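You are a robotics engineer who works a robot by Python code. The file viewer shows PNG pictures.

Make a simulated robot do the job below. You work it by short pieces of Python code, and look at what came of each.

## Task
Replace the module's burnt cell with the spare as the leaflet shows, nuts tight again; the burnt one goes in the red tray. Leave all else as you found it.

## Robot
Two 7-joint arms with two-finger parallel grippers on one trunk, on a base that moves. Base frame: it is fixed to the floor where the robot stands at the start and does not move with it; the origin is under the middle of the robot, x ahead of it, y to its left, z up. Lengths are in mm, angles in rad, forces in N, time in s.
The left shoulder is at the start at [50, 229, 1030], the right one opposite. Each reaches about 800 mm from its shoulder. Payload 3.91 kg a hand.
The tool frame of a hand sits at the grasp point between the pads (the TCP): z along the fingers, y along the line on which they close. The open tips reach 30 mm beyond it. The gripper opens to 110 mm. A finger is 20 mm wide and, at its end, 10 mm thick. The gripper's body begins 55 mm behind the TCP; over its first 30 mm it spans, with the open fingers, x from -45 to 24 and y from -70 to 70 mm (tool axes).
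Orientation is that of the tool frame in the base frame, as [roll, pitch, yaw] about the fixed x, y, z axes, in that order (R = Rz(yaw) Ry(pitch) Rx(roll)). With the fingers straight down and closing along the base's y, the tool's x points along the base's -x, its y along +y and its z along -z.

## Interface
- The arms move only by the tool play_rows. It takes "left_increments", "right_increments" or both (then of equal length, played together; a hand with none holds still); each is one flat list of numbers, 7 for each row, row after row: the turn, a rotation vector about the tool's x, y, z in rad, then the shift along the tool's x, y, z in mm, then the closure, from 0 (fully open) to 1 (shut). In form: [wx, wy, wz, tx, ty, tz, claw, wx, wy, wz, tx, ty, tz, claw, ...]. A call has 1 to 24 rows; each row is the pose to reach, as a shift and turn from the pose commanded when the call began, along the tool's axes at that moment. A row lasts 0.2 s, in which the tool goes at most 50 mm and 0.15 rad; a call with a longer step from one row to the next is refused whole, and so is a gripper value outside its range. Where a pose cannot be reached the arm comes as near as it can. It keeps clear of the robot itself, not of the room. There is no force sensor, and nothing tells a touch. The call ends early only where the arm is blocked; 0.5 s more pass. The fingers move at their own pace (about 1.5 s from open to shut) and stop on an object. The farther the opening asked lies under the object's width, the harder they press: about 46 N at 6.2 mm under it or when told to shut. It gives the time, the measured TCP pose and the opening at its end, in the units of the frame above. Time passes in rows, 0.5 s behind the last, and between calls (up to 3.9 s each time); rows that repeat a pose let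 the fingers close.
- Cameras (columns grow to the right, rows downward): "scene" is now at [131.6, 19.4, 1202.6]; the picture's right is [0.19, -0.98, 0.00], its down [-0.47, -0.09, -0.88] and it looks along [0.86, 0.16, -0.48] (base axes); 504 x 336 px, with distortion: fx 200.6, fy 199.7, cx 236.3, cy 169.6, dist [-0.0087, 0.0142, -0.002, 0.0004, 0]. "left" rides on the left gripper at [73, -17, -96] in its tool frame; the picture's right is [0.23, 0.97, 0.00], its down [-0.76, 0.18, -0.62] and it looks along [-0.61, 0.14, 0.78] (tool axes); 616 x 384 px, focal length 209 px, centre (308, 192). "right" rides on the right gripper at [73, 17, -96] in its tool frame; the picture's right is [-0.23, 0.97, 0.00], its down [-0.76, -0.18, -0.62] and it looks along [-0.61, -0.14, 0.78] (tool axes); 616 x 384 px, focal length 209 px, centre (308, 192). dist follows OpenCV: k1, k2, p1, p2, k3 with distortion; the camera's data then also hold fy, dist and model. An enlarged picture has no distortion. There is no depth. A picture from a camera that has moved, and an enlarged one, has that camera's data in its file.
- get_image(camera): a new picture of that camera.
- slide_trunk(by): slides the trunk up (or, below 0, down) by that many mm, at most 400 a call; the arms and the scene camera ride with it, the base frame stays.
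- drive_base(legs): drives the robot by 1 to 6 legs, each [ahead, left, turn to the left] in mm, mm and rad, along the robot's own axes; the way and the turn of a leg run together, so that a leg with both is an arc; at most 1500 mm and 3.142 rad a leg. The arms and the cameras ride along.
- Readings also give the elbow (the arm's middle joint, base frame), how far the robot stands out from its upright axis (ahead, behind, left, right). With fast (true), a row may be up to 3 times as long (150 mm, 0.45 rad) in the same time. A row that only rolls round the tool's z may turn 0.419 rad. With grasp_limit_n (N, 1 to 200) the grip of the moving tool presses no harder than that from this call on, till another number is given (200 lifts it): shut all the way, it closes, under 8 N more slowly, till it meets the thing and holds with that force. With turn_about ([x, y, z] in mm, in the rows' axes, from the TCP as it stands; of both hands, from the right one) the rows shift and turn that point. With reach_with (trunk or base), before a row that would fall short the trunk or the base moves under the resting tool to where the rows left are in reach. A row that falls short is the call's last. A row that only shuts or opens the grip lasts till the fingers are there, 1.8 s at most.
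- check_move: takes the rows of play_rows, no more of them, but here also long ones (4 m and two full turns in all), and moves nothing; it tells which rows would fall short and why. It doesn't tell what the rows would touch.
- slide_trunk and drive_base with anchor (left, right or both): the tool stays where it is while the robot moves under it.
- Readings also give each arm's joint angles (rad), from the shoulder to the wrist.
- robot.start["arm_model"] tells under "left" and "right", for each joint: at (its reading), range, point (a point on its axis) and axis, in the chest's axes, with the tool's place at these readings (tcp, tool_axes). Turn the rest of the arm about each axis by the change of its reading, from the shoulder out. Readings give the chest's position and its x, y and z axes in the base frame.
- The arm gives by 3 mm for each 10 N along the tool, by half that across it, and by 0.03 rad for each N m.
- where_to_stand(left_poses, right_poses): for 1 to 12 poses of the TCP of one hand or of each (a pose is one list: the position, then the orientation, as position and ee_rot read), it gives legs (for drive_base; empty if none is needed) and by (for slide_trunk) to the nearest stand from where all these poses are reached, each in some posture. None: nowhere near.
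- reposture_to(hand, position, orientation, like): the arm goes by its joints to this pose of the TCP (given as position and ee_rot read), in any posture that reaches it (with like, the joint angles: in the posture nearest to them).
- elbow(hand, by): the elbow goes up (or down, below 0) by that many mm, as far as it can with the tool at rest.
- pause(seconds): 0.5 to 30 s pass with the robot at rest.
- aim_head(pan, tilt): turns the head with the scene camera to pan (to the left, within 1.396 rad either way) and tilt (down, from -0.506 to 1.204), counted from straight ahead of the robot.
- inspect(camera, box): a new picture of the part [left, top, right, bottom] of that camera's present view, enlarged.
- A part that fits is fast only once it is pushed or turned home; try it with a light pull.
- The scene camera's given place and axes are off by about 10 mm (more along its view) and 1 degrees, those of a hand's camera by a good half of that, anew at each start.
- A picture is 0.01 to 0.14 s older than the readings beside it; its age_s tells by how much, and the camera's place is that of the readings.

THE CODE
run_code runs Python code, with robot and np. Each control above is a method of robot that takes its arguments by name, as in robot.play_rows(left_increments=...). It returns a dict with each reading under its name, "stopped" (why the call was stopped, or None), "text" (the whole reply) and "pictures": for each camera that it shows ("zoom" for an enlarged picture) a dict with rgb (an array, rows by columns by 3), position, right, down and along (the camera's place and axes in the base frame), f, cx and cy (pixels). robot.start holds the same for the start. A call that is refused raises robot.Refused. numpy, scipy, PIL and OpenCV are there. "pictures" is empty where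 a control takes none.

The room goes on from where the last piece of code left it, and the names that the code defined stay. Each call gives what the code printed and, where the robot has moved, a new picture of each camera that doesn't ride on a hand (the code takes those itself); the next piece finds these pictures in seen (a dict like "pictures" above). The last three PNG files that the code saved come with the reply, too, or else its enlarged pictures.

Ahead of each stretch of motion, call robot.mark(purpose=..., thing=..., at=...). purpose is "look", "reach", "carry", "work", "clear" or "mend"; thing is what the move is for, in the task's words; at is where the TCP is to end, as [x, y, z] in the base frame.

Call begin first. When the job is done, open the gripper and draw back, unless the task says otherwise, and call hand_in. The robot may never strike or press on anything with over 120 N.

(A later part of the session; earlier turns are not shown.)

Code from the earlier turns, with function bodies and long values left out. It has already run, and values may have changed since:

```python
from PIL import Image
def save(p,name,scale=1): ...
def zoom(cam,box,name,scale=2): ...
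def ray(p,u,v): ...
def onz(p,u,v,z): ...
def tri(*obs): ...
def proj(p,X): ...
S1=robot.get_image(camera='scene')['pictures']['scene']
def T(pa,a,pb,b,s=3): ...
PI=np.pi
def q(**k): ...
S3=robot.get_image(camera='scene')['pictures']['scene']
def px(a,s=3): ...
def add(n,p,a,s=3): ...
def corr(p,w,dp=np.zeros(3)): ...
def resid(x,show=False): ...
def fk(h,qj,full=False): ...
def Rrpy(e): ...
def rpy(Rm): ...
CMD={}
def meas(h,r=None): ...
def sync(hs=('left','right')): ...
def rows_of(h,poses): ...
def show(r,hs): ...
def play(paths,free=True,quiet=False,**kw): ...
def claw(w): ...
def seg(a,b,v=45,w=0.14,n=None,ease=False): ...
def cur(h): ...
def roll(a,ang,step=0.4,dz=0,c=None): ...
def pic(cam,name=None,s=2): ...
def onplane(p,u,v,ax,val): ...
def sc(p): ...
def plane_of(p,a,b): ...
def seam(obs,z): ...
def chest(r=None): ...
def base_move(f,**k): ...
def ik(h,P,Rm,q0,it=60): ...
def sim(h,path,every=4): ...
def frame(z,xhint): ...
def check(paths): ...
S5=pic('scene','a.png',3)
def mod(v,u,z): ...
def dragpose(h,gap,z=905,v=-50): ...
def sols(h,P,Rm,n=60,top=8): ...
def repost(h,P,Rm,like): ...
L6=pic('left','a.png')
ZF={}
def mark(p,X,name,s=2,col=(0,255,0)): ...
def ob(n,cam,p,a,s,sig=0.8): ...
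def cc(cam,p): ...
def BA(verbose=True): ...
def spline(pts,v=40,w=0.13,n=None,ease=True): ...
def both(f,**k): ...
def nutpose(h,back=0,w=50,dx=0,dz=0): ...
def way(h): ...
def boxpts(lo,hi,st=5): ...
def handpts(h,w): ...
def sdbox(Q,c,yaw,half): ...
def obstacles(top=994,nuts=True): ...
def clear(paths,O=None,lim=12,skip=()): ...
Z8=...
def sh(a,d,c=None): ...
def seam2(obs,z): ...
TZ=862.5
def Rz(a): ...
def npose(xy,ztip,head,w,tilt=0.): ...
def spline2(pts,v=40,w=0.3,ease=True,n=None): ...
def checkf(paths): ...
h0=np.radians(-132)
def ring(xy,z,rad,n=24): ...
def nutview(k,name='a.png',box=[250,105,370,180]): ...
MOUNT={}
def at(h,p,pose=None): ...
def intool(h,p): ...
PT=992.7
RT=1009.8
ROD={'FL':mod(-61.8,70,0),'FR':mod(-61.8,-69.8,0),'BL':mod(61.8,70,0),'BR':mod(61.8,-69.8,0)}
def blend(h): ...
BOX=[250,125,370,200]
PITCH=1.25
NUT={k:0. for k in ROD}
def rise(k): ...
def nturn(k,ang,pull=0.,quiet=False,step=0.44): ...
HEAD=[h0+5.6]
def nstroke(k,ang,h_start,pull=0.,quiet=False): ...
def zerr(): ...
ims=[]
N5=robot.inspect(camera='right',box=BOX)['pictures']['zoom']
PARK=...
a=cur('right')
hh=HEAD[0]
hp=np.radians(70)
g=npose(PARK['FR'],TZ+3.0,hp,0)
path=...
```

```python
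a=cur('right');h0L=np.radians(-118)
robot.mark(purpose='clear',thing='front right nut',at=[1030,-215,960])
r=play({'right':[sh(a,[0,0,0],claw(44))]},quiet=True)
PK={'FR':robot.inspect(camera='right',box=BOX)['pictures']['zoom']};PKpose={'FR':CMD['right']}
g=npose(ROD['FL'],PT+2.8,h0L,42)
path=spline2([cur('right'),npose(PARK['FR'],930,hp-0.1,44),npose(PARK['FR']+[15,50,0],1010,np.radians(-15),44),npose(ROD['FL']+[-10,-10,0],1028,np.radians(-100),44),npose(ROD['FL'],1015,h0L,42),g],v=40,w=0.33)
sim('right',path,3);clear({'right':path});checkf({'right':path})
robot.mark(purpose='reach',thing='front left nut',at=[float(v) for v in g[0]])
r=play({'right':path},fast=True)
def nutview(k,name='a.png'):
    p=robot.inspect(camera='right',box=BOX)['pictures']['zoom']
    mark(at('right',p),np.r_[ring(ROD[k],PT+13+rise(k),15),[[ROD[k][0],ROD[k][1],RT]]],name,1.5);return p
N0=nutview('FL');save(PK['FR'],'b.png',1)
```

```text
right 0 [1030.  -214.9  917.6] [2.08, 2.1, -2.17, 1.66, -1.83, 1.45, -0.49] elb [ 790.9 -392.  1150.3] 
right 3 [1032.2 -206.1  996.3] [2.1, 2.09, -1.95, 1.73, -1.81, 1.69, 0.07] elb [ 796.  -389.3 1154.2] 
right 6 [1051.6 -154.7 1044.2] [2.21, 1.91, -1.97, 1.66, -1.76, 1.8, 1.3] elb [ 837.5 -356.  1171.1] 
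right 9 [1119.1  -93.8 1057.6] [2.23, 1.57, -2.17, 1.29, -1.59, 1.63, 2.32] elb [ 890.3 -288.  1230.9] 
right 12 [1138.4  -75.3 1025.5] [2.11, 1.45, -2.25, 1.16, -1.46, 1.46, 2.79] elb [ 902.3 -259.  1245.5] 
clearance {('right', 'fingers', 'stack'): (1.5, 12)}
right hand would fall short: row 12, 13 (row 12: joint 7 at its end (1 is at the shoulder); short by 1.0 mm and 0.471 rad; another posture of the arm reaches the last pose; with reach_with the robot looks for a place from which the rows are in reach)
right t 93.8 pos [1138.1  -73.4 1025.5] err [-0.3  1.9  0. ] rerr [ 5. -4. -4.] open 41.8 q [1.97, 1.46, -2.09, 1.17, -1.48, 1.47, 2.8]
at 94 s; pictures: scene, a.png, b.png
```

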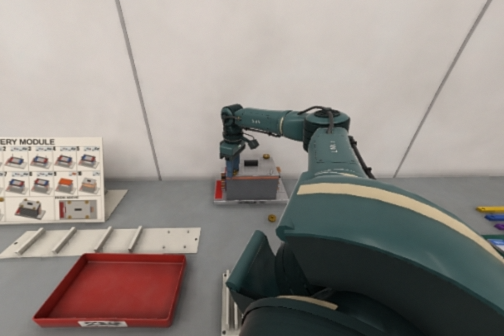

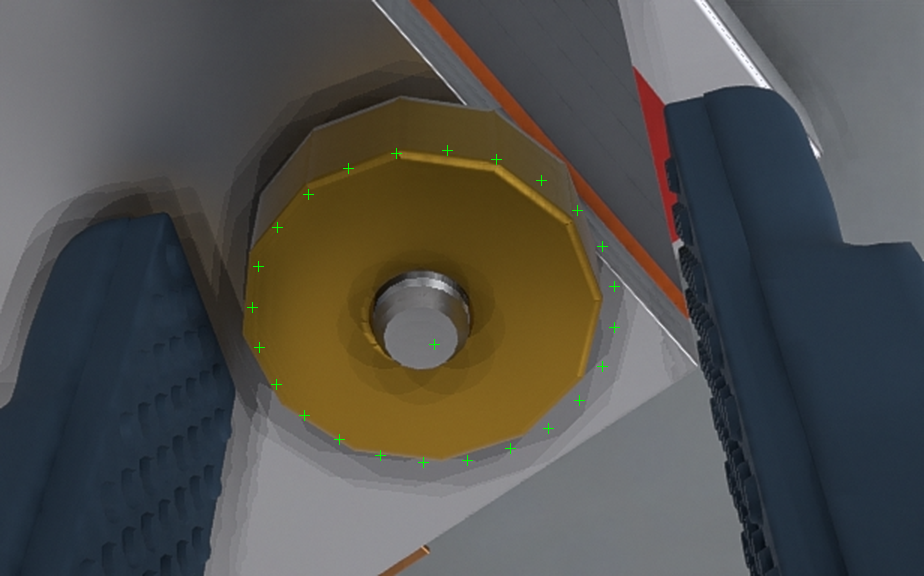

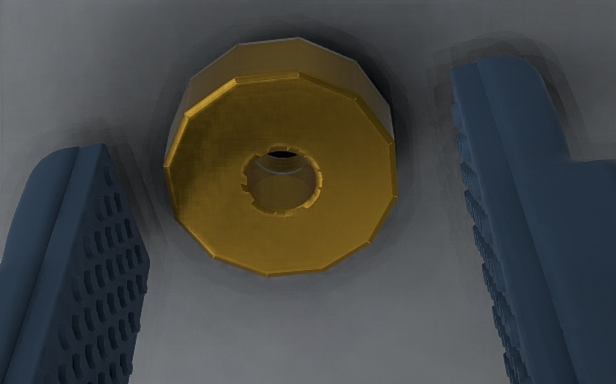

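```python
def recentre(k,p,a,s=1.5,z=None):
    X=onz(at('right',p),*px(a,s),z or RT);d=np.r_[ROD[k][:2]-X[:2],0];print('hand is off by',d)
    CMD['right']=(CMD['right'][0]+d,CMD['right'][1])
recentre('FL',N0,(421,340))
g=npose(ROD['FL'],PT+2.8,h0L,42);HEAD[0]=h0L
robot.mark(purpose='work',thing='front left nut',at=[float(v) for v in g[0]])
r=play({'right':[g,sh(g,[0,0,0],1.0)]},free=False)
r=nturn('FL',5.55)
for i in range(2): r=nstroke('FL',5.55,h0L)
save(robot.inspect(camera='right',box=BOX)['pictures']['zoom'],'a.png',1)
```

```text
hand is off by [-0.5  1.   0. ]
right t 94.7 pos [1138.2  -74.9 1024.9] err [-0.2  0.4 -0.6] rerr [6. 1. 2.] open 26.8 q [1.96, 1.46, -2.09, 1.16, -1.48, 1.47, 2.79]
right t 97.9 pos [1137.2  -74.5 1026.2] err [-1.2  0.8 -0.4] rerr [ 3. -2.  3.] open 26.7 q [1.94, 1.46, -2.05, 1.16, -1.49, 1.48, -2.76]
right t 104.8 pos [1138.4  -75.2 1028. ] err [0.  0.1 0.3] rerr [ 1.  0. -5.] open 26.8 q [1.58, 1.47, -1.64, 1.15, -1.54, 1.51, -2.75]
right t 111.7 pos [1139.3  -74.1 1028.6] err [ 0.9  1.2 -0.2] rerr [ 0. -2.  6.] open 26.7 q [1.32, 1.47, -1.36, 1.15, -1.58, 1.53, -2.76]
at 112 s; pictures: scene, a.png
```

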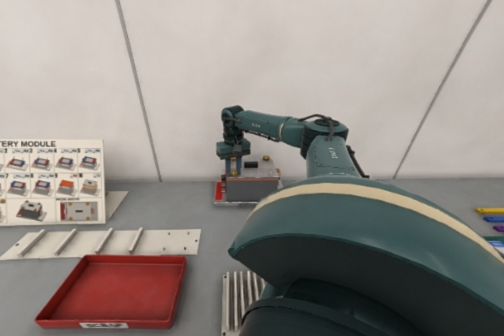

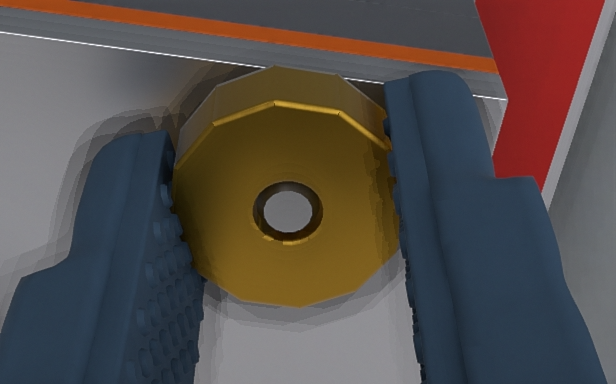

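```python
r=nstroke('FL',5.55,h0L)
r=nstroke('FL',3.3,h0L,pull=3.5);print(NUT['FL']/2/PI)
save(robot.inspect(camera='right',box=BOX)['pictures']['zoom'],'a.png',1)
```

```text
right t 118.6 pos [1137.5  -73.9 1031.6] err [-0.9  1.4  1.7] rerr [-2. -3.  5.] open 26.8 q [1.21, 1.46, -1.23, 1.16, -1.6, 1.54, -2.76]
right t 124.5 pos [1137.6  -74.6 1030.7] err [-0.8  0.7 -3.4] rerr [-8.  3.  3.] open 26.8 q [1.04, 1.46, -1.03, 1.16, -1.63, 1.56, -0.51]
4.058451048843331
at 124 s; pictures: scene, a.png
```

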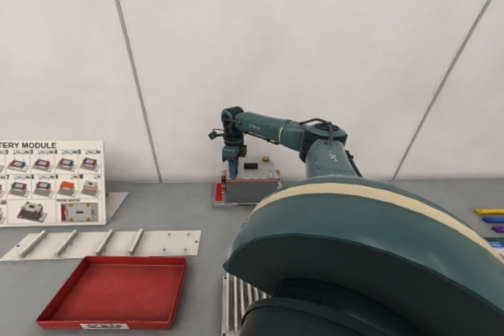

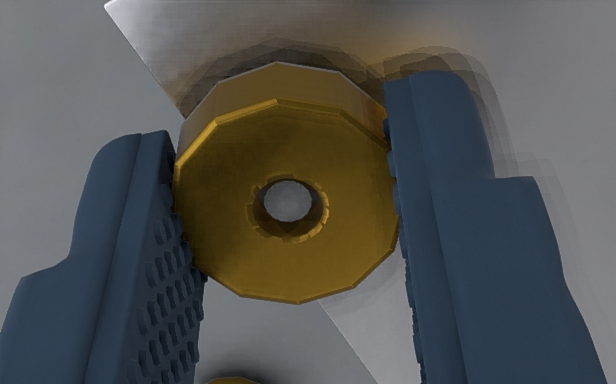

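```python
r=nturn('FL',1.15,pull=3.5);print(NUT['FL']/2/PI,r['chest position'])
if zerr()<-1.7:
    r=nturn('FL',1.15,pull=3.5);print(NUT['FL']/2/PI)
save(robot.inspect(camera='right',box=BOX)['pictures']['zoom'],'a.png',1)
```

```text
right t 125.5 pos [1139.6  -75.  1034.9] err [1.2 0.3 0.6] rerr [-3.  2.  3.] open 26.8 q [1.03, 1.45, -1.0, 1.14, -1.64, 1.57, -1.67]
4.24147923339901 [389.7, -81.8, 1244.9]
at 125 s; pictures: scene, a.png
```

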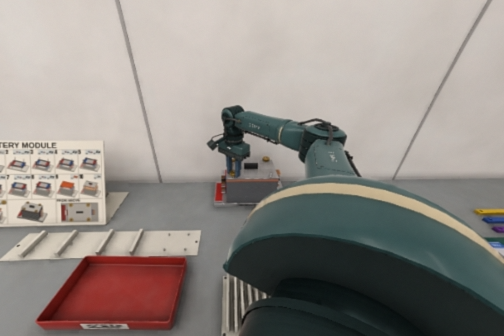

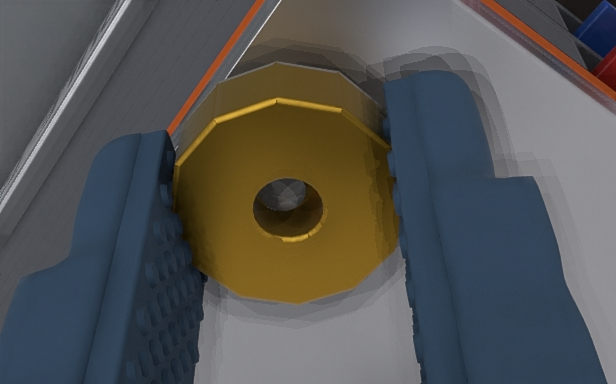

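```python
a=cur('right');hh=HEAD[0];hp=np.radians(70);print(np.degrees(hh))
g=npose(PARK['FL'],TZ+0.5,hp,0)
path=seg(a,npose(ROD['FL'],1020,hh,0),n=2)
path+=spline2([path[-1],npose(PARK['FL']+[35,0,0],1015,hh-0.5,0),npose(PARK['FL'],930,hp+0.1,0),npose(PARK['FL'],880,hp,0)],v=35)+seg(npose(PARK['FL'],880,hp,0),g,n=3)
clear({'right':path})
robot.mark(purpose='carry',thing='front left nut',at=[float(v) for v in g[0]])
r=play({'right':path},fast=True,free=False)
pa=robot.inspect(camera='right',box=BOX)['pictures']['zoom']
robot.mark(purpose='clear',thing='front left nut',at=[float(v) for v in g[0]])
r=play({'right':[sh(cur('right'),[0,0,0],claw(44))]})
PK['FL']=robot.inspect(camera='right',box=BOX)['pictures']['zoom'];PKpose['FL']=CMD['right']
Image.fromarray(np.hstack([pa['rgb'],PK['FL']['rgb']])).save('a.png')
TI=np.radians(30)
for k in('BL','BR'):
  for hd in(-70,-60,-50,0,50,60,70):
    g=npose(ROD[k],PT+2.2,np.radians(hd),40,TI);W=g[0]-190*g[1][:,2];c,A=chest();S_=c+A@[50,-229,0]
    print(k,hd,round(np.linalg.norm(W-S_)),end=' ');clear({'right':[g]},lim=25,skip=('stack',))
```

```text
136.96621883321632
clearance {('right', 'fingers', 'table'): (0.5, 11)}
right t 128.2 pos [1031.1  -83.1  892.7] err [ 1.1  1.9 -0.3] rerr [-3.  3.  6.] open 26.8 q [0.73, 1.59, -1.28, 1.59, -1.56, 1.02, -0.18]
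right t 128.8 pos [1031.2  -83.1  892.8] err [ 1.2  1.9 -0.2] rerr [-3.  3.  5.] open 43.9 q [0.73, 1.59, -1.28, 1.59, -1.56, 1.02, -0.18]
BL -70 639 clearance {('right', 'fingers', 'wall'): (17.5, 0), ('right', 'body', 'wall'): (-10.3, 0)}
BL -60 622 clearance {('right', 'fingers', 'wall'): (17.8, 0), ('right', 'body', 'wall'): (-2.5, 0), ('right', 'cam', 'wall'): (23.4, 0)}
BL -50 605 clearance {('right', 'fingers', 'wall'): (18.7, 0), ('right', 'body', 'wall'): (7.0, 0), ('right', 'cam', 'wall'): (18.1, 0)}
BL 0 554 clearance {('right', 'cam', 'wall'): (7.9, 0)}
BL 50 585 clearance {('right', 'fingers', 'wall'): (18.4, 0), ('right', 'body', 'wall'): (4.8, 0), ('right', 'cam', 'wall'): (-7.3, 0)}
BL 60 600 clearance {('right', 'fingers', 'wall'): (17.7, 0), ('right', 'body', 'wall'): (-4.4, 0), ('right', 'cam', 'wall'): (-5.1, 0)}
BL 70 616 clearance {('right', 'fingers', 'wall'): (17.2, 0), ('right', 'body', 'wall'): (-11.8, 0), ('right', 'cam', 'wall'): (-1.1, 0)}
BR -70 614 clearance {('right', 'fingers', 'wall'): (17.5, 0), ('right', 'body', 'wall'): (-10.3, 0)}
BR -60 598 clearance {('right', 'fingers', 'wall'): (17.8, 0), ('right', 'body', 'wall'): (-2.5, 0), ('right', 'cam', 'wall'): (23.4, 0)}
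BR -50 583 clearance {('right', 'fingers', 'wall'): (18.7, 0), ('right', 'body', 'wall'): (7.0, 0), ('right', 'cam', 'wall'): (18.1, 0)}
BR 0 550 clearance {('right', 'cam', 'wall'): (7.9, 0)}
BR 50 600 clearance {('right', 'fingers', 'wall'): (18.4, 0), ('right', 'body', 'wall'): (4.8, 0), ('right', 'cam', 'wall'): (-7.3, 0)}
BR 60 617 clearance {('right', 'fingers', 'wall'): (17.7, 0), ('right', 'body', 'wall'): (-4.4, 0), ('right', 'cam', 'wall'): (-5.1, 0)}
BR 70 634 clearance {('right', 'fingers', 'wall'): (17.2, 0), ('right', 'body', 'wall'): (-11.8, 0), ('right', 'cam', 'wall'): (-1.1, 0)}
at 129 s; pictures: scene, a.png
```

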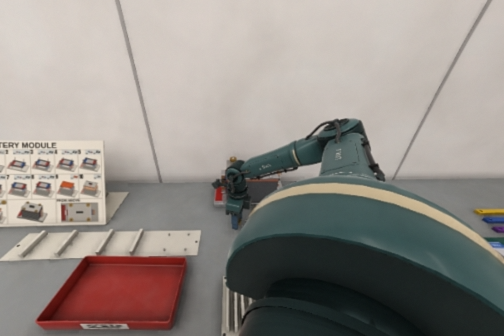

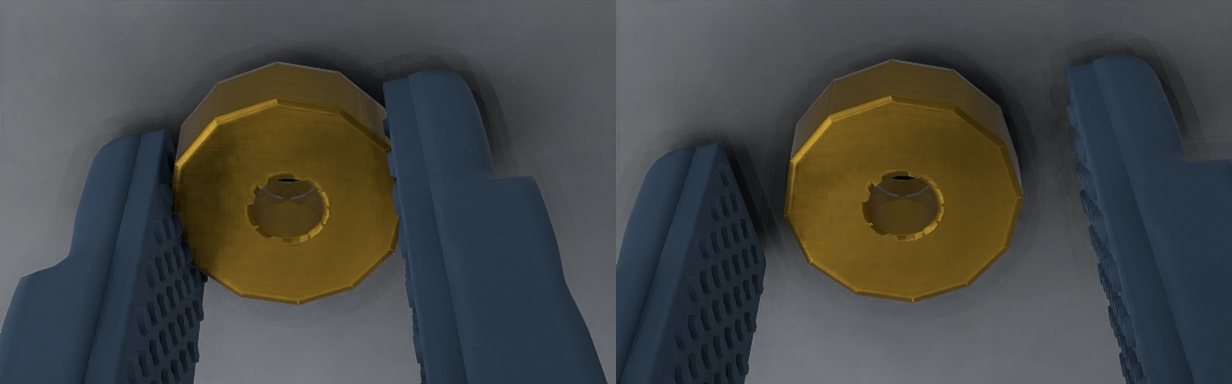

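```python
TZ=860.5
print(seam2([('scene',S1,(703,10),(702,460),3),('scene',S3,(402,140),(485,512),3),('scene',S5,(317,140),(438,560),3),('right',ZF['R'],(716,446),(447,888),2.5),('right',Z8['R'],(6,0),(178,163),2.5)],950)[0])
print(seam2([('scene',S1,(1420,350),(1311,517),3),('scene',S3,(1320,232),(1172,525),3),('scene',S5,(1405,240),(1213,575),3),('left',L6,(588,365),(665,497),2)],950)[0])
def handpts(h,w):
    out={};f=[]
    for s_ in(1,-1):
        a=np.r_[boxpts([-10,0,2],[10,10,30],4),boxpts([-11.5,0,-55],[11.5,15,4],5)];a[:,1]=s_*(a[:,1]+w/2);f.append(a)
    out['fingers']=np.concatenate(f)
    out['body']=np.r_[boxpts([-24,-71,-110],[24,71,-55],8),boxpts([-46,-22,-95],[-20,22,-55],8),boxpts([-40,-40,-200],[40,40,-115],12)]
    out['cam']=boxpts([-18,-18,-34],[18,18,4],8)@MOUNT[h][1].T+MOUNT[h][0]
    return out
_obst=obstacles
def obstacles(top=992.7):
    O=_obst(top);O['wall']=(np.array([1371,0,1200]),np.radians(-0.9),np.array([50,1500,600]));return O
TI=np.radians(45)
for k in('BL','BR'):
  for hd in(-62,-57,-52,0,30,52,57,62):
    g=npose(ROD[k],PT+2.2,np.radians(hd),40,TI);W=g[0]-190*g[1][:,2];c,A=chest();S_=c+A@[50,-229,0]
    print(k,hd,round(np.linalg.norm(W-S_)),end=' ');clear({'right':[g]},lim=20,skip=('stack',))
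hs=np.radians(-52)
g=npose(ROD['BL'],PT+2.4,hs,42,TI)
path=spline2([cur('right'),npose(PARK['FL'],940,np.radians(60),44),npose([1075,-80],1035,np.radians(20),44,np.radians(20)),npose(ROD['BL']+[-35,10,0],1035,np.radians(-40),44,np.radians(42)),npose(ROD['BL']+[-3,3,0],1012,hs,42,TI),g],v=42,w=0.25)
sw=[npose(ROD['BL'],PT+2.4,np.radians(a),30,TI) for a in np.linspace(-52,58,8)]
sim('right',path+sw,2);clear({'right':path});checkf({'right':path+sw})
```

```text
[1325.8  272.6]
[1308.4 -881.1]
BL -62 621 clearance {('right', 'body', 'wall'): (11.9, 0)}
BL -57 609 clearance {('right', 'body', 'wall'): (17.6, 0)}
BL -52 597 clearance {}
BL 0 516 clearance {}
BL 30 530 clearance {('right', 'body', 'handle'): (15.5, 0)}
BL 52 567 clearance {('right', 'body', 'handle'): (15.5, 0)}
BL 57 578 clearance {('right', 'body', 'wall'): (15.5, 0), ('right', 'body', 'handle'): (15.5, 0)}
BL 62 589 clearance {('right', 'body', 'wall'): (9.9, 0), ('right', 'body', 'handle'): (15.5, 0)}
BR -62 588 clearance {('right', 'body', 'wall'): (12.4, 0), ('right', 'body', 'handle'): (15.5, 0)}
BR -57 576 clearance {('right', 'body', 'wall'): (18.1, 0), ('right', 'body', 'handle'): (15.5, 0)}
BR -52 565 clearance {('right', 'body', 'handle'): (15.5, 0)}
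BR 0 512 clearance {}
BR 30 545 clearance {}
BR 52 591 clearance {}
BR 57 603 clearance {('right', 'body', 'wall'): (16.0, 0)}
BR 62 616 clearance {('right', 'body', 'wall'): (10.4, 0)}
right 0 [1030.1  -84.9  915. ] [0.75, 1.64, -1.26, 1.64, -1.55, 1.06, -0.12] elb [ 884.2 -303.9 1250.4] 
right 2 [1030.4  -85.   979.6] [0.82, 1.74, -1.17, 1.74, -1.52, 1.18, 0.07] elb [ 870.7 -323.4 1274.5] 
right 4 [1056.9  -82.9 1058.2] [0.89, 1.88, -1.08, 1.84, -1.6, 1.14, 0.59] elb [ 846.9 -348.9 1301.4] 
right 6 [1113.5  -74.5 1066.4] [0.84, 1.73, -0.97, 1.75, -1.97, 1.28, 1.22] elb [ 872.9 -319.9 1274.7] 
right 8 [1193.8  -61.9 1064.9] [0.92, 1.34, -0.85, 1.32, -2.4, 1.59, 1.48] elb [ 909.6 -235.2 1203.5] 
right 10 [1250.7  -65.1 1042.6] [1.15, 0.99, -0.89, 0.66, -2.74, 1.56, 1.54] elb [ 916.  -126.5 1181.3] 
right 12 [1254.8  -68.5 1023.4] [1.15, 0.95, -0.9, 0.57, -2.76, 1.5, 1.55] elb [ 913.9 -115.3 1176.7] 
right 14 [1251.   -73.6 1023.4] [0.8, 1.31, -0.84, 1.14, -2.5, 1.23, 1.35] elb [ 908.  -231.8 1188.2] 
right 16 [1250.5  -79.9 1023.4] [0.6, 1.56, -0.87, 1.27, -2.12, 0.7, 0.92] elb [ 892.6 -287.5 1235.6] 
right 18 [1253.3  -85.5 1023.4] [0.59, 1.59, -0.94, 1.05, -1.02, 0.53, -0.49] elb [ 890.1 -292.8 1242.1] 
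right 19 [1255.8  -87.6 1023.4] [0.68, 1.47, -0.9, 0.77, -0.8, 0.83, -1.03] elb [ 898.4 -271.9 1217.3] 
clearance {('right', 'fingers', 'stack'): (2.4, 11)}
every row is in reach
at 129 s; pictures: scene
```

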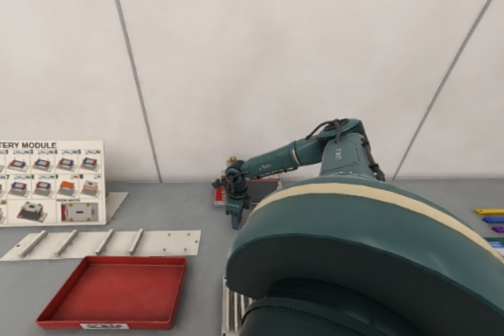

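```python
TI=np.radians(38)
for hd in(-50,62): clear({'right':[npose(ROD['BL'],PT+2.4,np.radians(hd),42,TI)]},lim=20)
hs=np.radians(-50)
g=npose(ROD['BL'],PT+2.4,hs,42,TI)
path=spline2([cur('right'),npose(PARK['FL'],940,np.radians(60),44),npose([1075,-80],1035,np.radians(20),44,np.radians(20)),npose(ROD['BL']+[-35,10,0],1035,np.radians(-40),44,np.radians(36)),npose(ROD['BL']+[-3,3,0],1012,hs,42,TI),g],v=38,w=0.22)
robot.mark(purpose='reach',thing='back left nut',at=[float(v) for v in g[0]])
r=play({'right':path},fast=True)
BOX2=[250,135,370,210]
def nutview(k,name='a.png',box=None):
    p=robot.inspect(camera='right',box=box or BOX2)['pictures']['zoom']
    mark(at('right',p),np.r_[ring(ROD[k],PT+13+rise(k),15),[[ROD[k][0],ROD[k][1],RT]]],name,1.5);return p
N0=nutview('BL');pic('right','b.png',1.5);
```

```text
clearance {('right', 'fingers', 'stack'): (2.4, 0)}
clearance {('right', 'fingers', 'stack'): (2.4, 0), ('right', 'body', 'wall'): (6.0, 0), ('right', 'cam', 'wall'): (18.7, 0)}
right t 132.1 pos [1256.   -68.5 1025.4] err [0.5 1.5 0.5] rerr [0. 3. 0.] open 41.5 q [1.23, 0.98, -1.02, 0.53, -2.55, 1.45, 1.48]
at 132 s; pictures: scene, a.png, b.png
```

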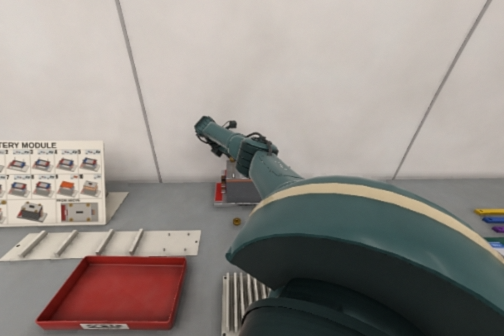

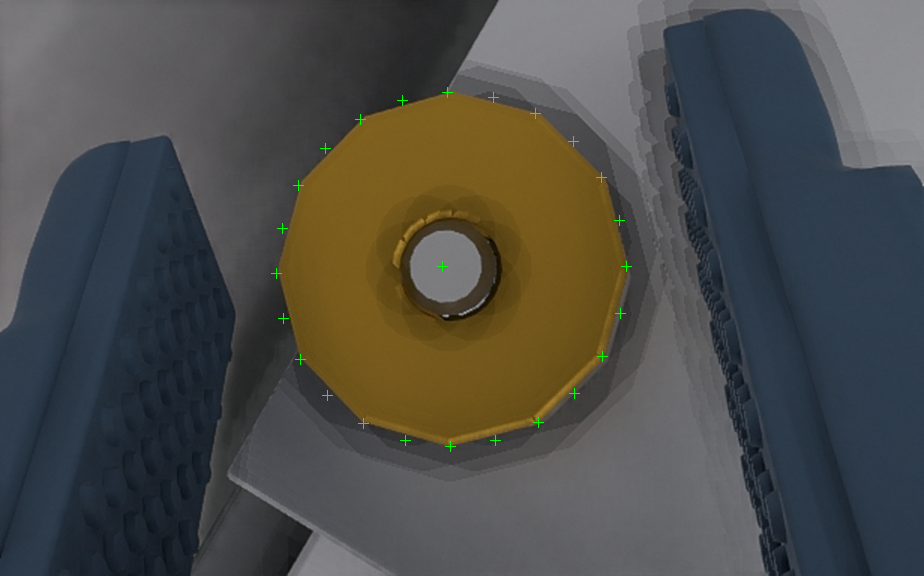

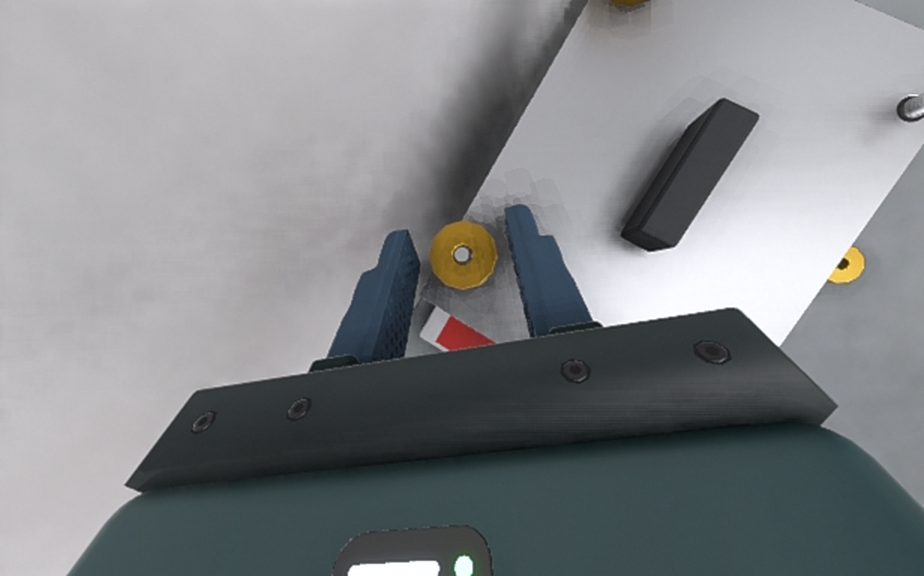

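```python
ZT=2.4
def ease(n,k=0.5):
    s_=np.arange(1,n+1)/n;return (1-k)*s_+k*s_*s_*(3-2*s_)
def sturn_rows(k,h_from,h_to,pull=0.,w=0,n=None,z0=None,c=None):
    ang=h_to-h_from;n=n or max(2,int(np.ceil(abs(ang)/0.26)))
    z0=PT+ZT+rise(k) if z0 is None else z0
    z1=PT+ZT+rise(k)+(ang/(2*PI)*PITCH if w==0 else 0)+pull
    return [npose(ROD[k],z0+(z1-z0)*s_,h_from+ang*s_,w,TI) for s_ in ease(n)]
def sstroke(k,h_from,h_to,pull=0.,quiet=False,first=False):
    z=PT+ZT+rise(k);rows=[]
    if not first:
        rows=[npose(ROD[k],z,HEAD[0],0,TI),npose(ROD[k],z,HEAD[0],40,TI)]+sturn_rows(k,HEAD[0],h_from,w=40,n=7)+[npose(ROD[k],z,h_from,36,TI)]
    rows+=[npose(ROD[k],z,h_from,0,TI)]+sturn_rows(k,h_from,h_to,pull)
    r=play({'right':rows},free=False,quiet=quiet,fast=True);HEAD[0]=h_to;NUT[k]+=h_to-h_from
    return r
he=np.radians(58)
robot.mark(purpose='work',thing='back left nut',at=[float(v) for v in npose(ROD['BL'],PT+ZT,he,0,TI)[0]])
r=sstroke('BL',hs,he,first=True)
N1=nutview('BL');pic('right','b.png',1.5);zoom('scene',[205,120,325,200],'c.png',2);
```

```text
right t 134.6 pos [1256.7  -84.8 1024.4] err [ 0.1  1.4 -0.9] rerr [-2. -0. -0.] open 28.5 q [0.84, 1.4, -0.88, 0.68, -1.11, 1.0, -0.9]
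at 135 s; pictures: scene, a.png, b.png, c.png
```

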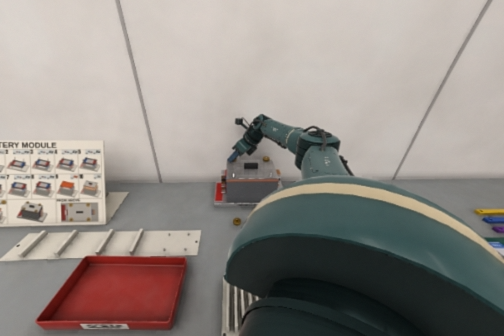

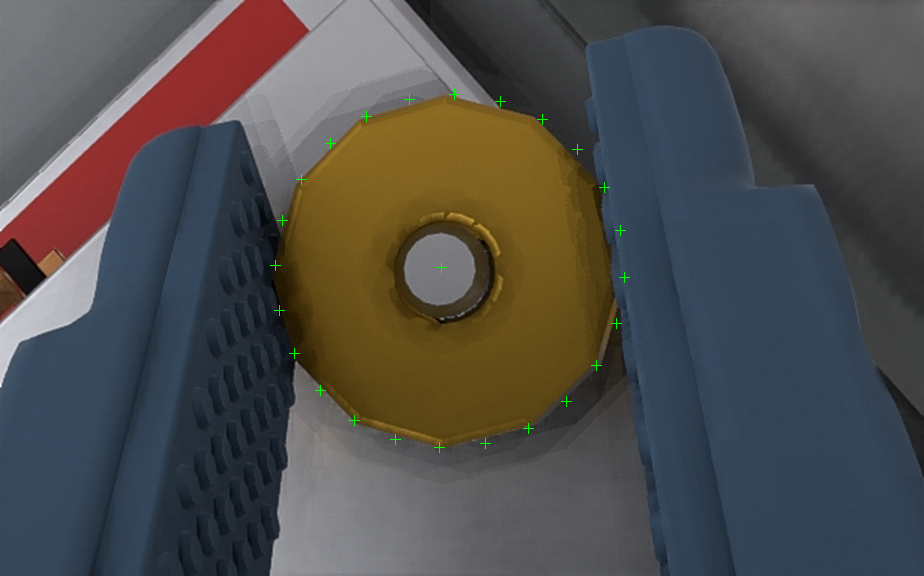

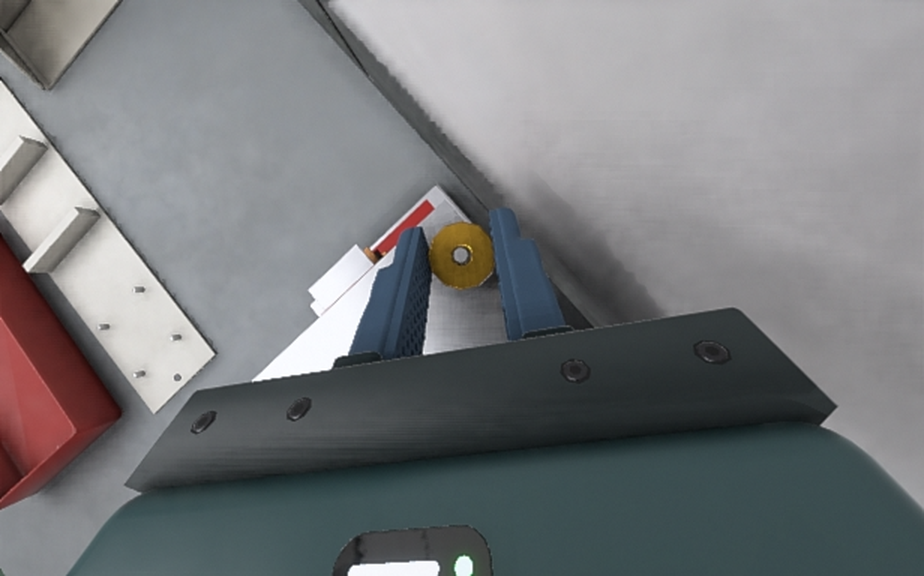

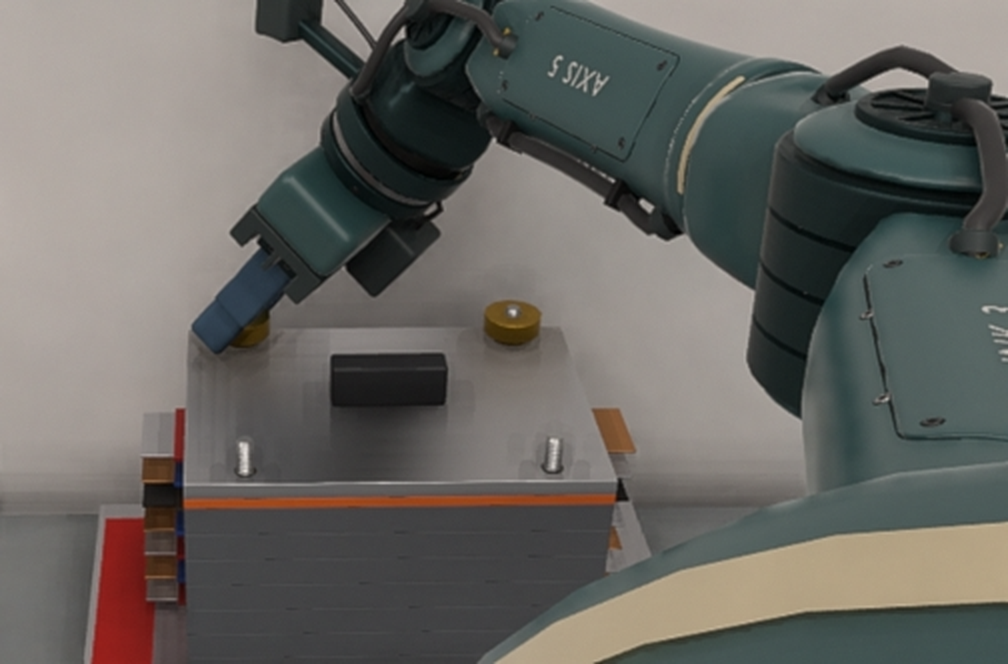

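```python
def sloop(k,hs,he,n,pull=0):
    for i in range(n):
        r=sstroke(k,hs,he,pull=pull)
        e=meas('right')[0]-CMD['right'][0]
        if np.linalg.norm(e[:2])>4.5 or not 25<r['right_opening']<30: print('odd');break
    print(NUT[k]/2/PI,r['chest position'])
sloop('BL',hs,he,6)
N1=nutview('BL')
```

```text
right t 139.3 pos [1256.6  -85.3 1024.7] err [-0.   0.9 -0.9] rerr [3. 1. 4.] open 27.0 q [0.84, 1.4, -0.87, 0.67, -1.12, 1.0, -0.9]
right t 144.1 pos [1255.6  -85.  1026.9] err [-1.   1.2  0.9] rerr [3. 5. 2.] open 28.6 q [0.81, 1.39, -0.83, 0.67, -1.14, 1.01, -0.9]
right t 148.8 pos [1255.7  -84.7 1027.1] err [-0.9  1.5  0.7] rerr [ 4. -0.  2.] open 26.6 q [0.82, 1.4, -0.84, 0.68, -1.13, 1.0, -0.9]
right t 153.5 pos [1255.9  -85.2 1027.6] err [-0.7  1.   0.8] rerr [ 6.  2. -6.] open 28.6 q [0.84, 1.4, -0.87, 0.69, -1.11, 1.0, -0.89]
right t 158.3 pos [1256.1  -85.  1027.9] err [-0.5  1.2  0.8] rerr [ 4. -0.  0.] open 28.3 q [0.84, 1.4, -0.86, 0.68, -1.12, 1.0, -0.9]
right t 163.2 pos [1256.2  -83.6 1028.8] err [-0.4  2.6  1.3] rerr [ 3. -2.  0.] open 27.0 q [0.8, 1.39, -0.81, 0.68, -1.14, 1.0, -0.9]
2.1 [388.2, -80.7, 1247.5]
at 163 s; pictures: scene, a.png
```

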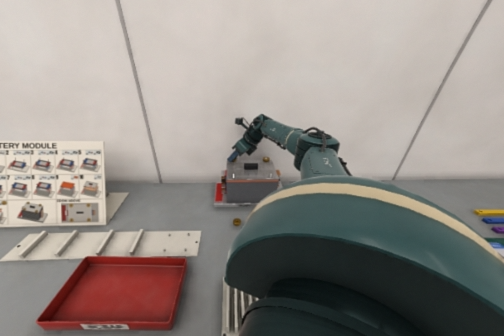

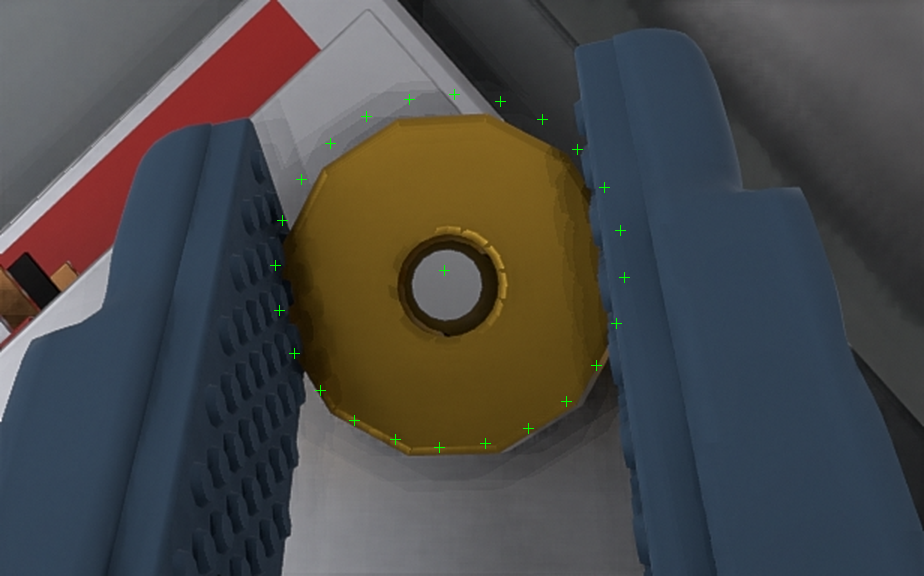

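```python
sloop('BL',hs,he,6)
sloop('BL',hs,he,1,pull=3.5)
N1=nutview('BL')
```

```text
right t 168.0 pos [1257.5  -84.8 1028.5] err [0.9 1.4 0.6] rerr [7. 1. 6.] open 28.5 q [0.82, 1.4, -0.83, 0.67, -1.14, 1.01, -0.9]
right t 172.8 pos [1256.5  -86.1 1029.1] err [-0.1  0.1  0.8] rerr [3. 3. 1.] open 26.8 q [0.81, 1.4, -0.83, 0.68, -1.13, 1.01, -0.9]
right t 177.6 pos [1256.7  -85.8 1029.2] err [0.1 0.4 0.6] rerr [8. 1. 4.] open 28.7 q [0.83, 1.4, -0.85, 0.69, -1.12, 1.0, -0.9]
right t 182.4 pos [1255.6  -85.6 1029.7] err [-1.   0.6  0.7] rerr [ 3. -1. -2.] open 28.0 q [0.8, 1.4, -0.82, 0.69, -1.14, 1.0, -0.89]
right t 187.6 pos [1257.3  -84.  1029.6] err [0.7 2.2 0.2] rerr [7. 1. 5.] open 26.9 q [0.82, 1.4, -0.83, 0.68, -1.13, 1.01, -0.9]
right t 192.3 pos [1256.7  -86.1 1031.1] err [0.1 0.1 1.3] rerr [ 1.  1. -4.] open 28.8 q [0.8, 1.4, -0.82, 0.69, -1.14, 1.0, -0.88]
3.9 [387.7, -80.6, 1246.7]
right t 197.1 pos [1255.5  -85.7 1033.7] err [-1.1  0.5  0.1] rerr [ 5. -1.  2.] open 26.5 q [0.85, 1.41, -0.86, 0.69, -1.13, 1.01, -0.88]
4.2 [387.4, -80.3, 1242.4]
at 197 s; pictures: scene, a.png
```

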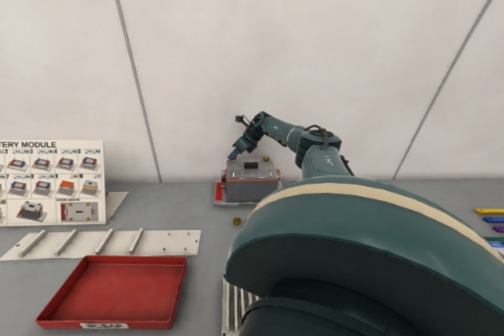

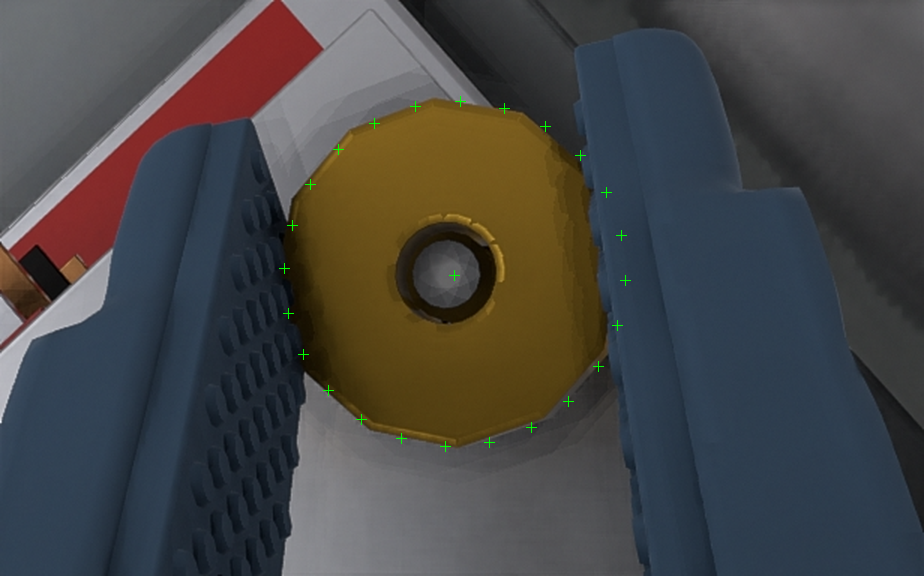

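```python
PARK['BL']=np.array([1030,-20,0.]);PARK['BR']=np.array([1030,-150,0.])
def carry_far(k,hh):
    a=cur('right')
    g=npose(PARK[k],TZ+2.0,0,0,TI)
    robot.mark(purpose='carry',thing='back %s nut'%('left' if k=='BL' else 'right'),at=[float(v) for v in g[0]])
    r=play({'right':seg(a,sh(a,[0,0,4]),n=2)},free=False)
    if zerr()<-2.5: print('still held');return
    a=cur('right');b=npose(ROD[k],1024,hh,0,TI)
    path=spline2([a,b,npose(ROD[k]+[-60,0,0],1036,hh*0.6,0,TI),npose(PARK[k]+[40,0,0],1020,hh*0.2,0,TI),npose(PARK[k],930,0,0,TI),npose(PARK[k],878,0,0,TI)],v=35,w=0.2)+seg(npose(PARK[k],878,0,0,TI),g,n=3)
    clear({'right':path})
    r=play({'right':path},fast=True,free=False)
    pa=robot.inspect(camera='right',box=BOX2)['pictures']['zoom']
    robot.mark(purpose='clear',thing='nut',at=[float(v) for v in g[0]])
    r=play({'right':[sh(cur('right'),[0,0,0],claw(42))]})
    PK[k]=robot.inspect(camera='right',box=BOX2)['pictures']['zoom'];PKpose[k]=CMD['right']
    Image.fromarray(np.hstack([pa['rgb'],PK[k]['rgb']])).save('a.png')
carry_far('BL',he)
```

```text
right t 198.0 pos [1256.6  -85.6 1038.4] err [-0.   0.6  0.8] rerr [ 5. -1. -1.] open 26.5 q [0.85, 1.42, -0.86, 0.71, -1.14, 1.01, -0.87]
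clearance {('right', 'body', 'wall'): (9.9, 0), ('right', 'fingers', 'table'): (2.0, 15)}
right t 201.6 pos [1021.4  -18.9  892.9] err [1.4 1.1 0.6] rerr [-2.  1. -3.] open 26.5 q [0.47, 1.45, -1.1, 1.94, -2.66, 1.18, 1.94]
right t 202.2 pos [1021.4  -18.9  892.9] err [1.4 1.1 0.6] rerr [-2.  1. -1.] open 41.8 q [0.47, 1.45, -1.1, 1.94, -2.66, 1.18, 1.94]
at 202 s; pictures: scene, a.png
```

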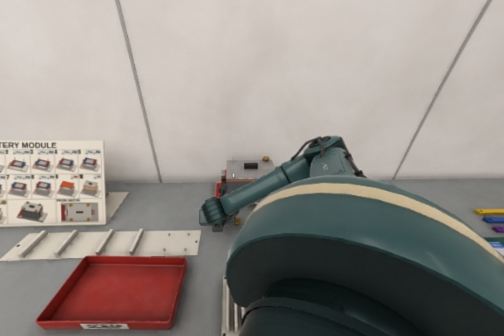

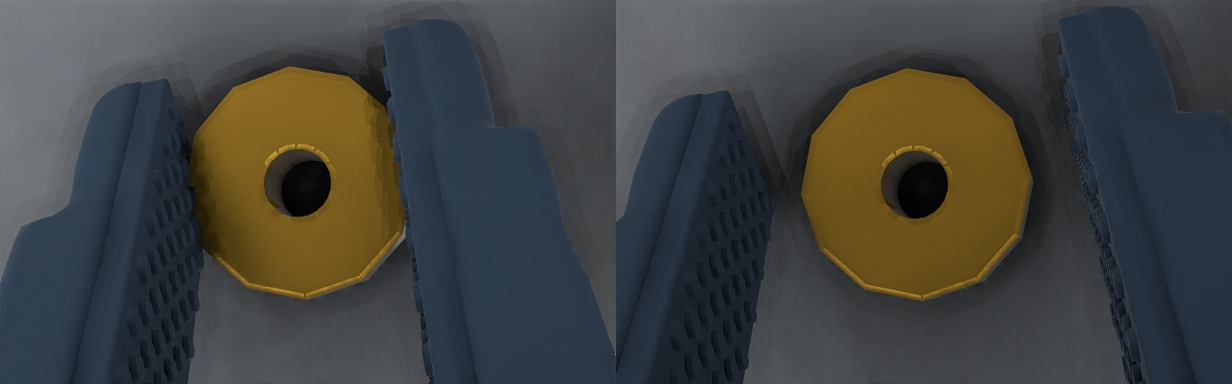

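```python
hsR,heR=np.radians(-58),np.radians(50)
g=npose(ROD['BR'],PT+ZT,hsR,42,TI)
path=spline2([cur('right'),npose(PARK['BL'],930,0,42,TI),npose([1075,-70],1030,np.radians(-15),42,TI),npose(ROD['BR']+[-40,25,0],1038,np.radians(-48),42,TI),npose(ROD['BR']+[-3,3,0],1012,hsR,42,TI),g],v=38,w=0.22)
clear({'right':path});checkf({'right':path})
robot.mark(purpose='reach',thing='back right nut',at=[float(v) for v in g[0]])
r=play({'right':path},fast=True)
N0=nutview('BR')
```

```text
clearance {('right', 'fingers', 'stack'): (2.4, 12)}
every row is in reach
right t 205.4 pos [1251.8 -208.1 1024.4] err [-2.1  0.9 -0.5] rerr [-3. -1. -2.] open 41.8 q [0.92, 1.27, -0.8, 0.71, -2.46, 1.46, 1.5]
at 205 s; pictures: scene, a.png
```

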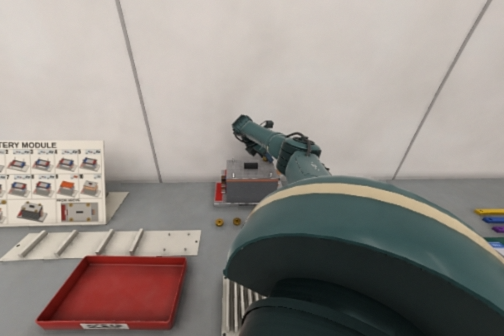

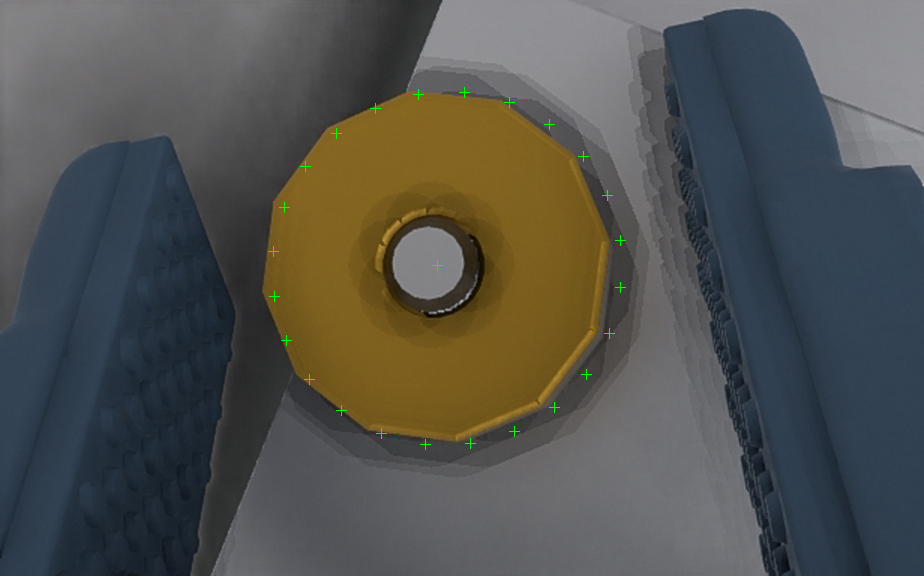

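```python
recentre('BR',N0,(428,262))
robot.mark(purpose='work',thing='back right nut',at=[float(v) for v in npose(ROD['BR'],PT+ZT,heR,0,TI)[0]])
r=play({'right':[npose(ROD['BR'],PT+ZT,hsR,38,TI)]},quiet=True,free=False)
r=sstroke('BR',hsR,heR,first=True)
sloop('BR',hsR,heR,6)
N1=nutview('BR')
```

```text
hand is off by [-0.8 -0.1  0. ]
right t 209.0 pos [1252.4 -223.8 1024.7] err [-0.4  1.4 -0.6] rerr [ 2. -1.  7.] open 27.9 q [0.96, 1.6, -1.42, 0.59, -0.55, 0.96, -1.15]
right t 213.9 pos [1254.1 -223.5 1025.6] err [ 1.3  1.7 -0. ] rerr [5. 3. 0.] open 26.8 q [0.92, 1.6, -1.39, 0.6, -0.56, 0.96, -1.13]
right t 219.1 pos [1253.4 -223.7 1026.1] err [0.6 1.5 0.1] rerr [ 1.  3. 10.] open 28.8 q [0.87, 1.6, -1.34, 0.6, -0.55, 0.96, -1.14]
right t 224.4 pos [1254.1 -224.6 1027.4] err [1.3 0.6 1. ] rerr [5. 0. 3.] open 27.0 q [0.84, 1.6, -1.32, 0.6, -0.54, 0.96, -1.14]
right t 229.5 pos [1253.  -224.5 1025.6] err [ 0.2  0.7 -1.2] rerr [-2.  3. -1.] open 28.7 q [0.85, 1.6, -1.34, 0.61, -0.54, 0.95, -1.14]
right t 234.6 pos [1253.2 -224.3 1025.7] err [ 0.4  0.9 -1.4] rerr [-2.  3.  6.] open 27.0 q [0.85, 1.6, -1.32, 0.6, -0.56, 0.97, -1.14]
right t 239.6 pos [1253.1 -224.4 1026.1] err [ 0.3  0.8 -1.4] rerr [2. 3. 7.] open 28.9 q [0.87, 1.6, -1.35, 0.6, -0.54, 0.96, -1.14]
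2.1 [386.9, -80.8, 1245.6]
at 240 s; pictures: scene, a.png
```

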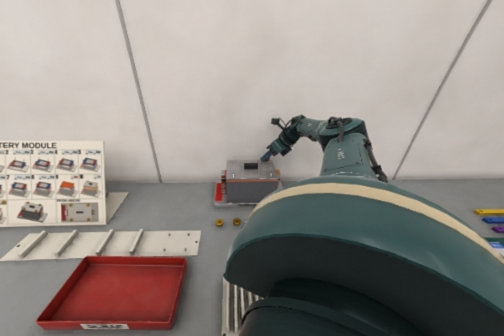

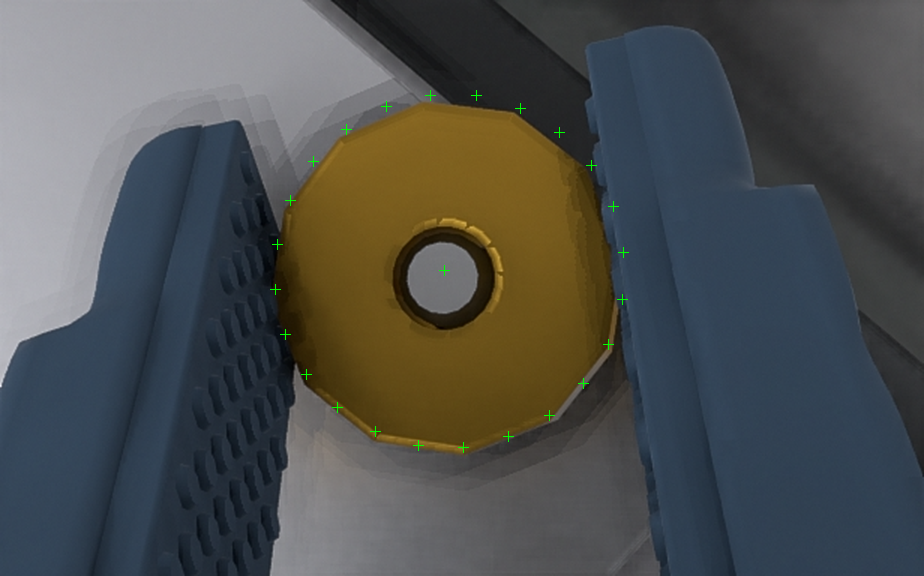

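```python
sloop('BR',hsR,heR,6)
sloop('BR',hsR,heR,1,pull=3.5)
N1=nutview('BR')
```

```text
right t 244.7 pos [1254.1 -223.  1028.1] err [1.3 2.2 0.2] rerr [ 6. -2. -2.] open 26.7 q [0.87, 1.6, -1.35, 0.61, -0.53, 0.95, -1.14]
right t 249.9 pos [1254.4 -222.8 1028.7] err [1.6 2.4 0.4] rerr [ 6.  2. -5.] open 28.8 q [0.85, 1.61, -1.32, 0.61, -0.55, 0.96, -1.13]
right t 255.1 pos [1254.1 -223.2 1030.4] err [1.3 2.  1.8] rerr [ 6. -2. -1.] open 26.8 q [0.87, 1.61, -1.33, 0.62, -0.56, 0.96, -1.13]
right t 260.1 pos [1253.2 -224.1 1028.8] err [ 0.4  1.1 -0.2] rerr [5. 3. 2.] open 28.9 q [0.86, 1.6, -1.32, 0.61, -0.55, 0.96, -1.13]
right t 265.3 pos [1254.  -223.1 1029. ] err [ 1.2  2.1 -0.4] rerr [ 8. -4. -3.] open 27.0 q [0.84, 1.61, -1.31, 0.62, -0.54, 0.95, -1.13]
right t 270.4 pos [1253.4 -225.1 1029.7] err [ 0.6  0.1 -0.1] rerr [-1.  5. -1.] open 28.6 q [0.86, 1.61, -1.33, 0.61, -0.56, 0.96, -1.13]
3.9 [388.9, -80.0, 1245.1]
right t 275.5 pos [1253.4 -224.4 1032.8] err [ 0.6  0.8 -0.8] rerr [ 8. -3.  2.] open 26.9 q [0.87, 1.61, -1.32, 0.62, -0.56, 0.96, -1.13]
4.2 [387.0, -79.9, 1244.8]
at 276 s; pictures: scene, a.png
```

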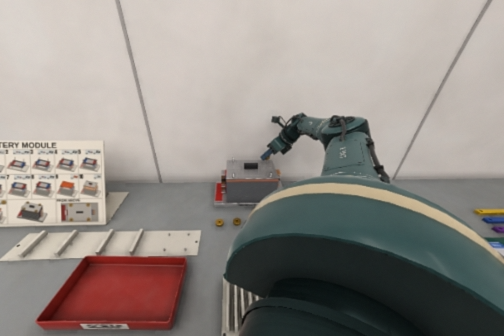

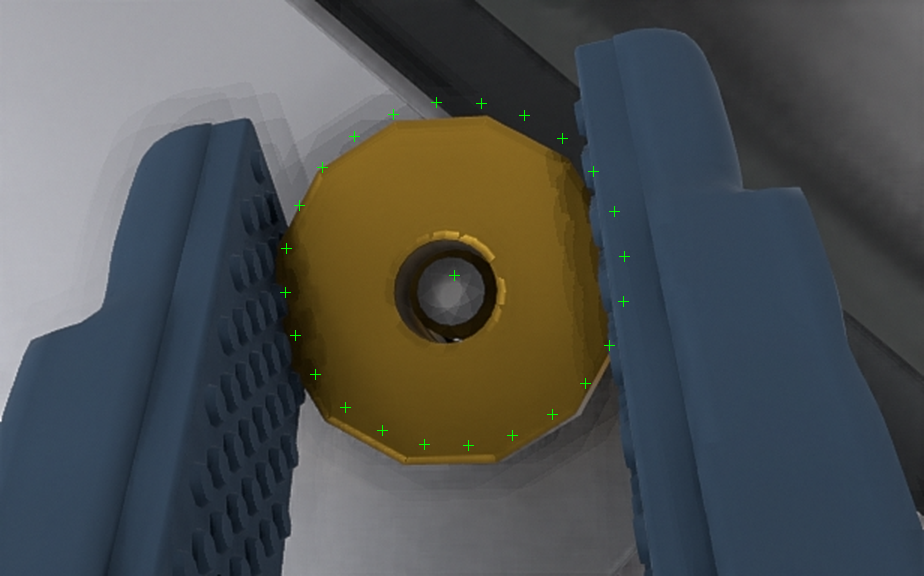

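```python
res=clear({'right':[npose(PARK['BR'],TZ+2,0,42,TI)]},lim=30)
if all(v[0]>10 for k_,v in res.items() if k_[2]!='table'): carry_far('BR',heR)
```

```text
clearance {('right', 'fingers', 'table'): (2.0, 0)}
right t 276.3 pos [1253.6 -224.  1034.5] err [ 0.8  1.2 -3.1] rerr [ 8. -3.  2.] open 26.9 q [0.87, 1.62, -1.32, 0.62, -0.57, 0.96, -1.12]
still held
at 276 s; pictures: scene
```

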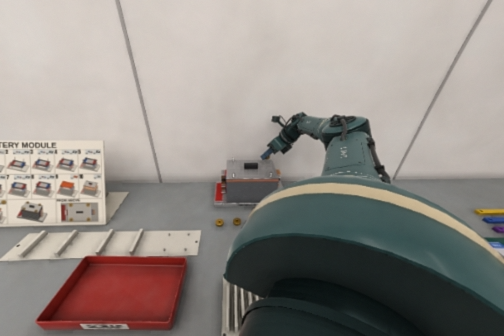

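```python
N2=nutview('BR');zoom('scene',[245,140,295,173],'c.png',2);
```

```text
at 276 s; pictures: a.png, c.png
```

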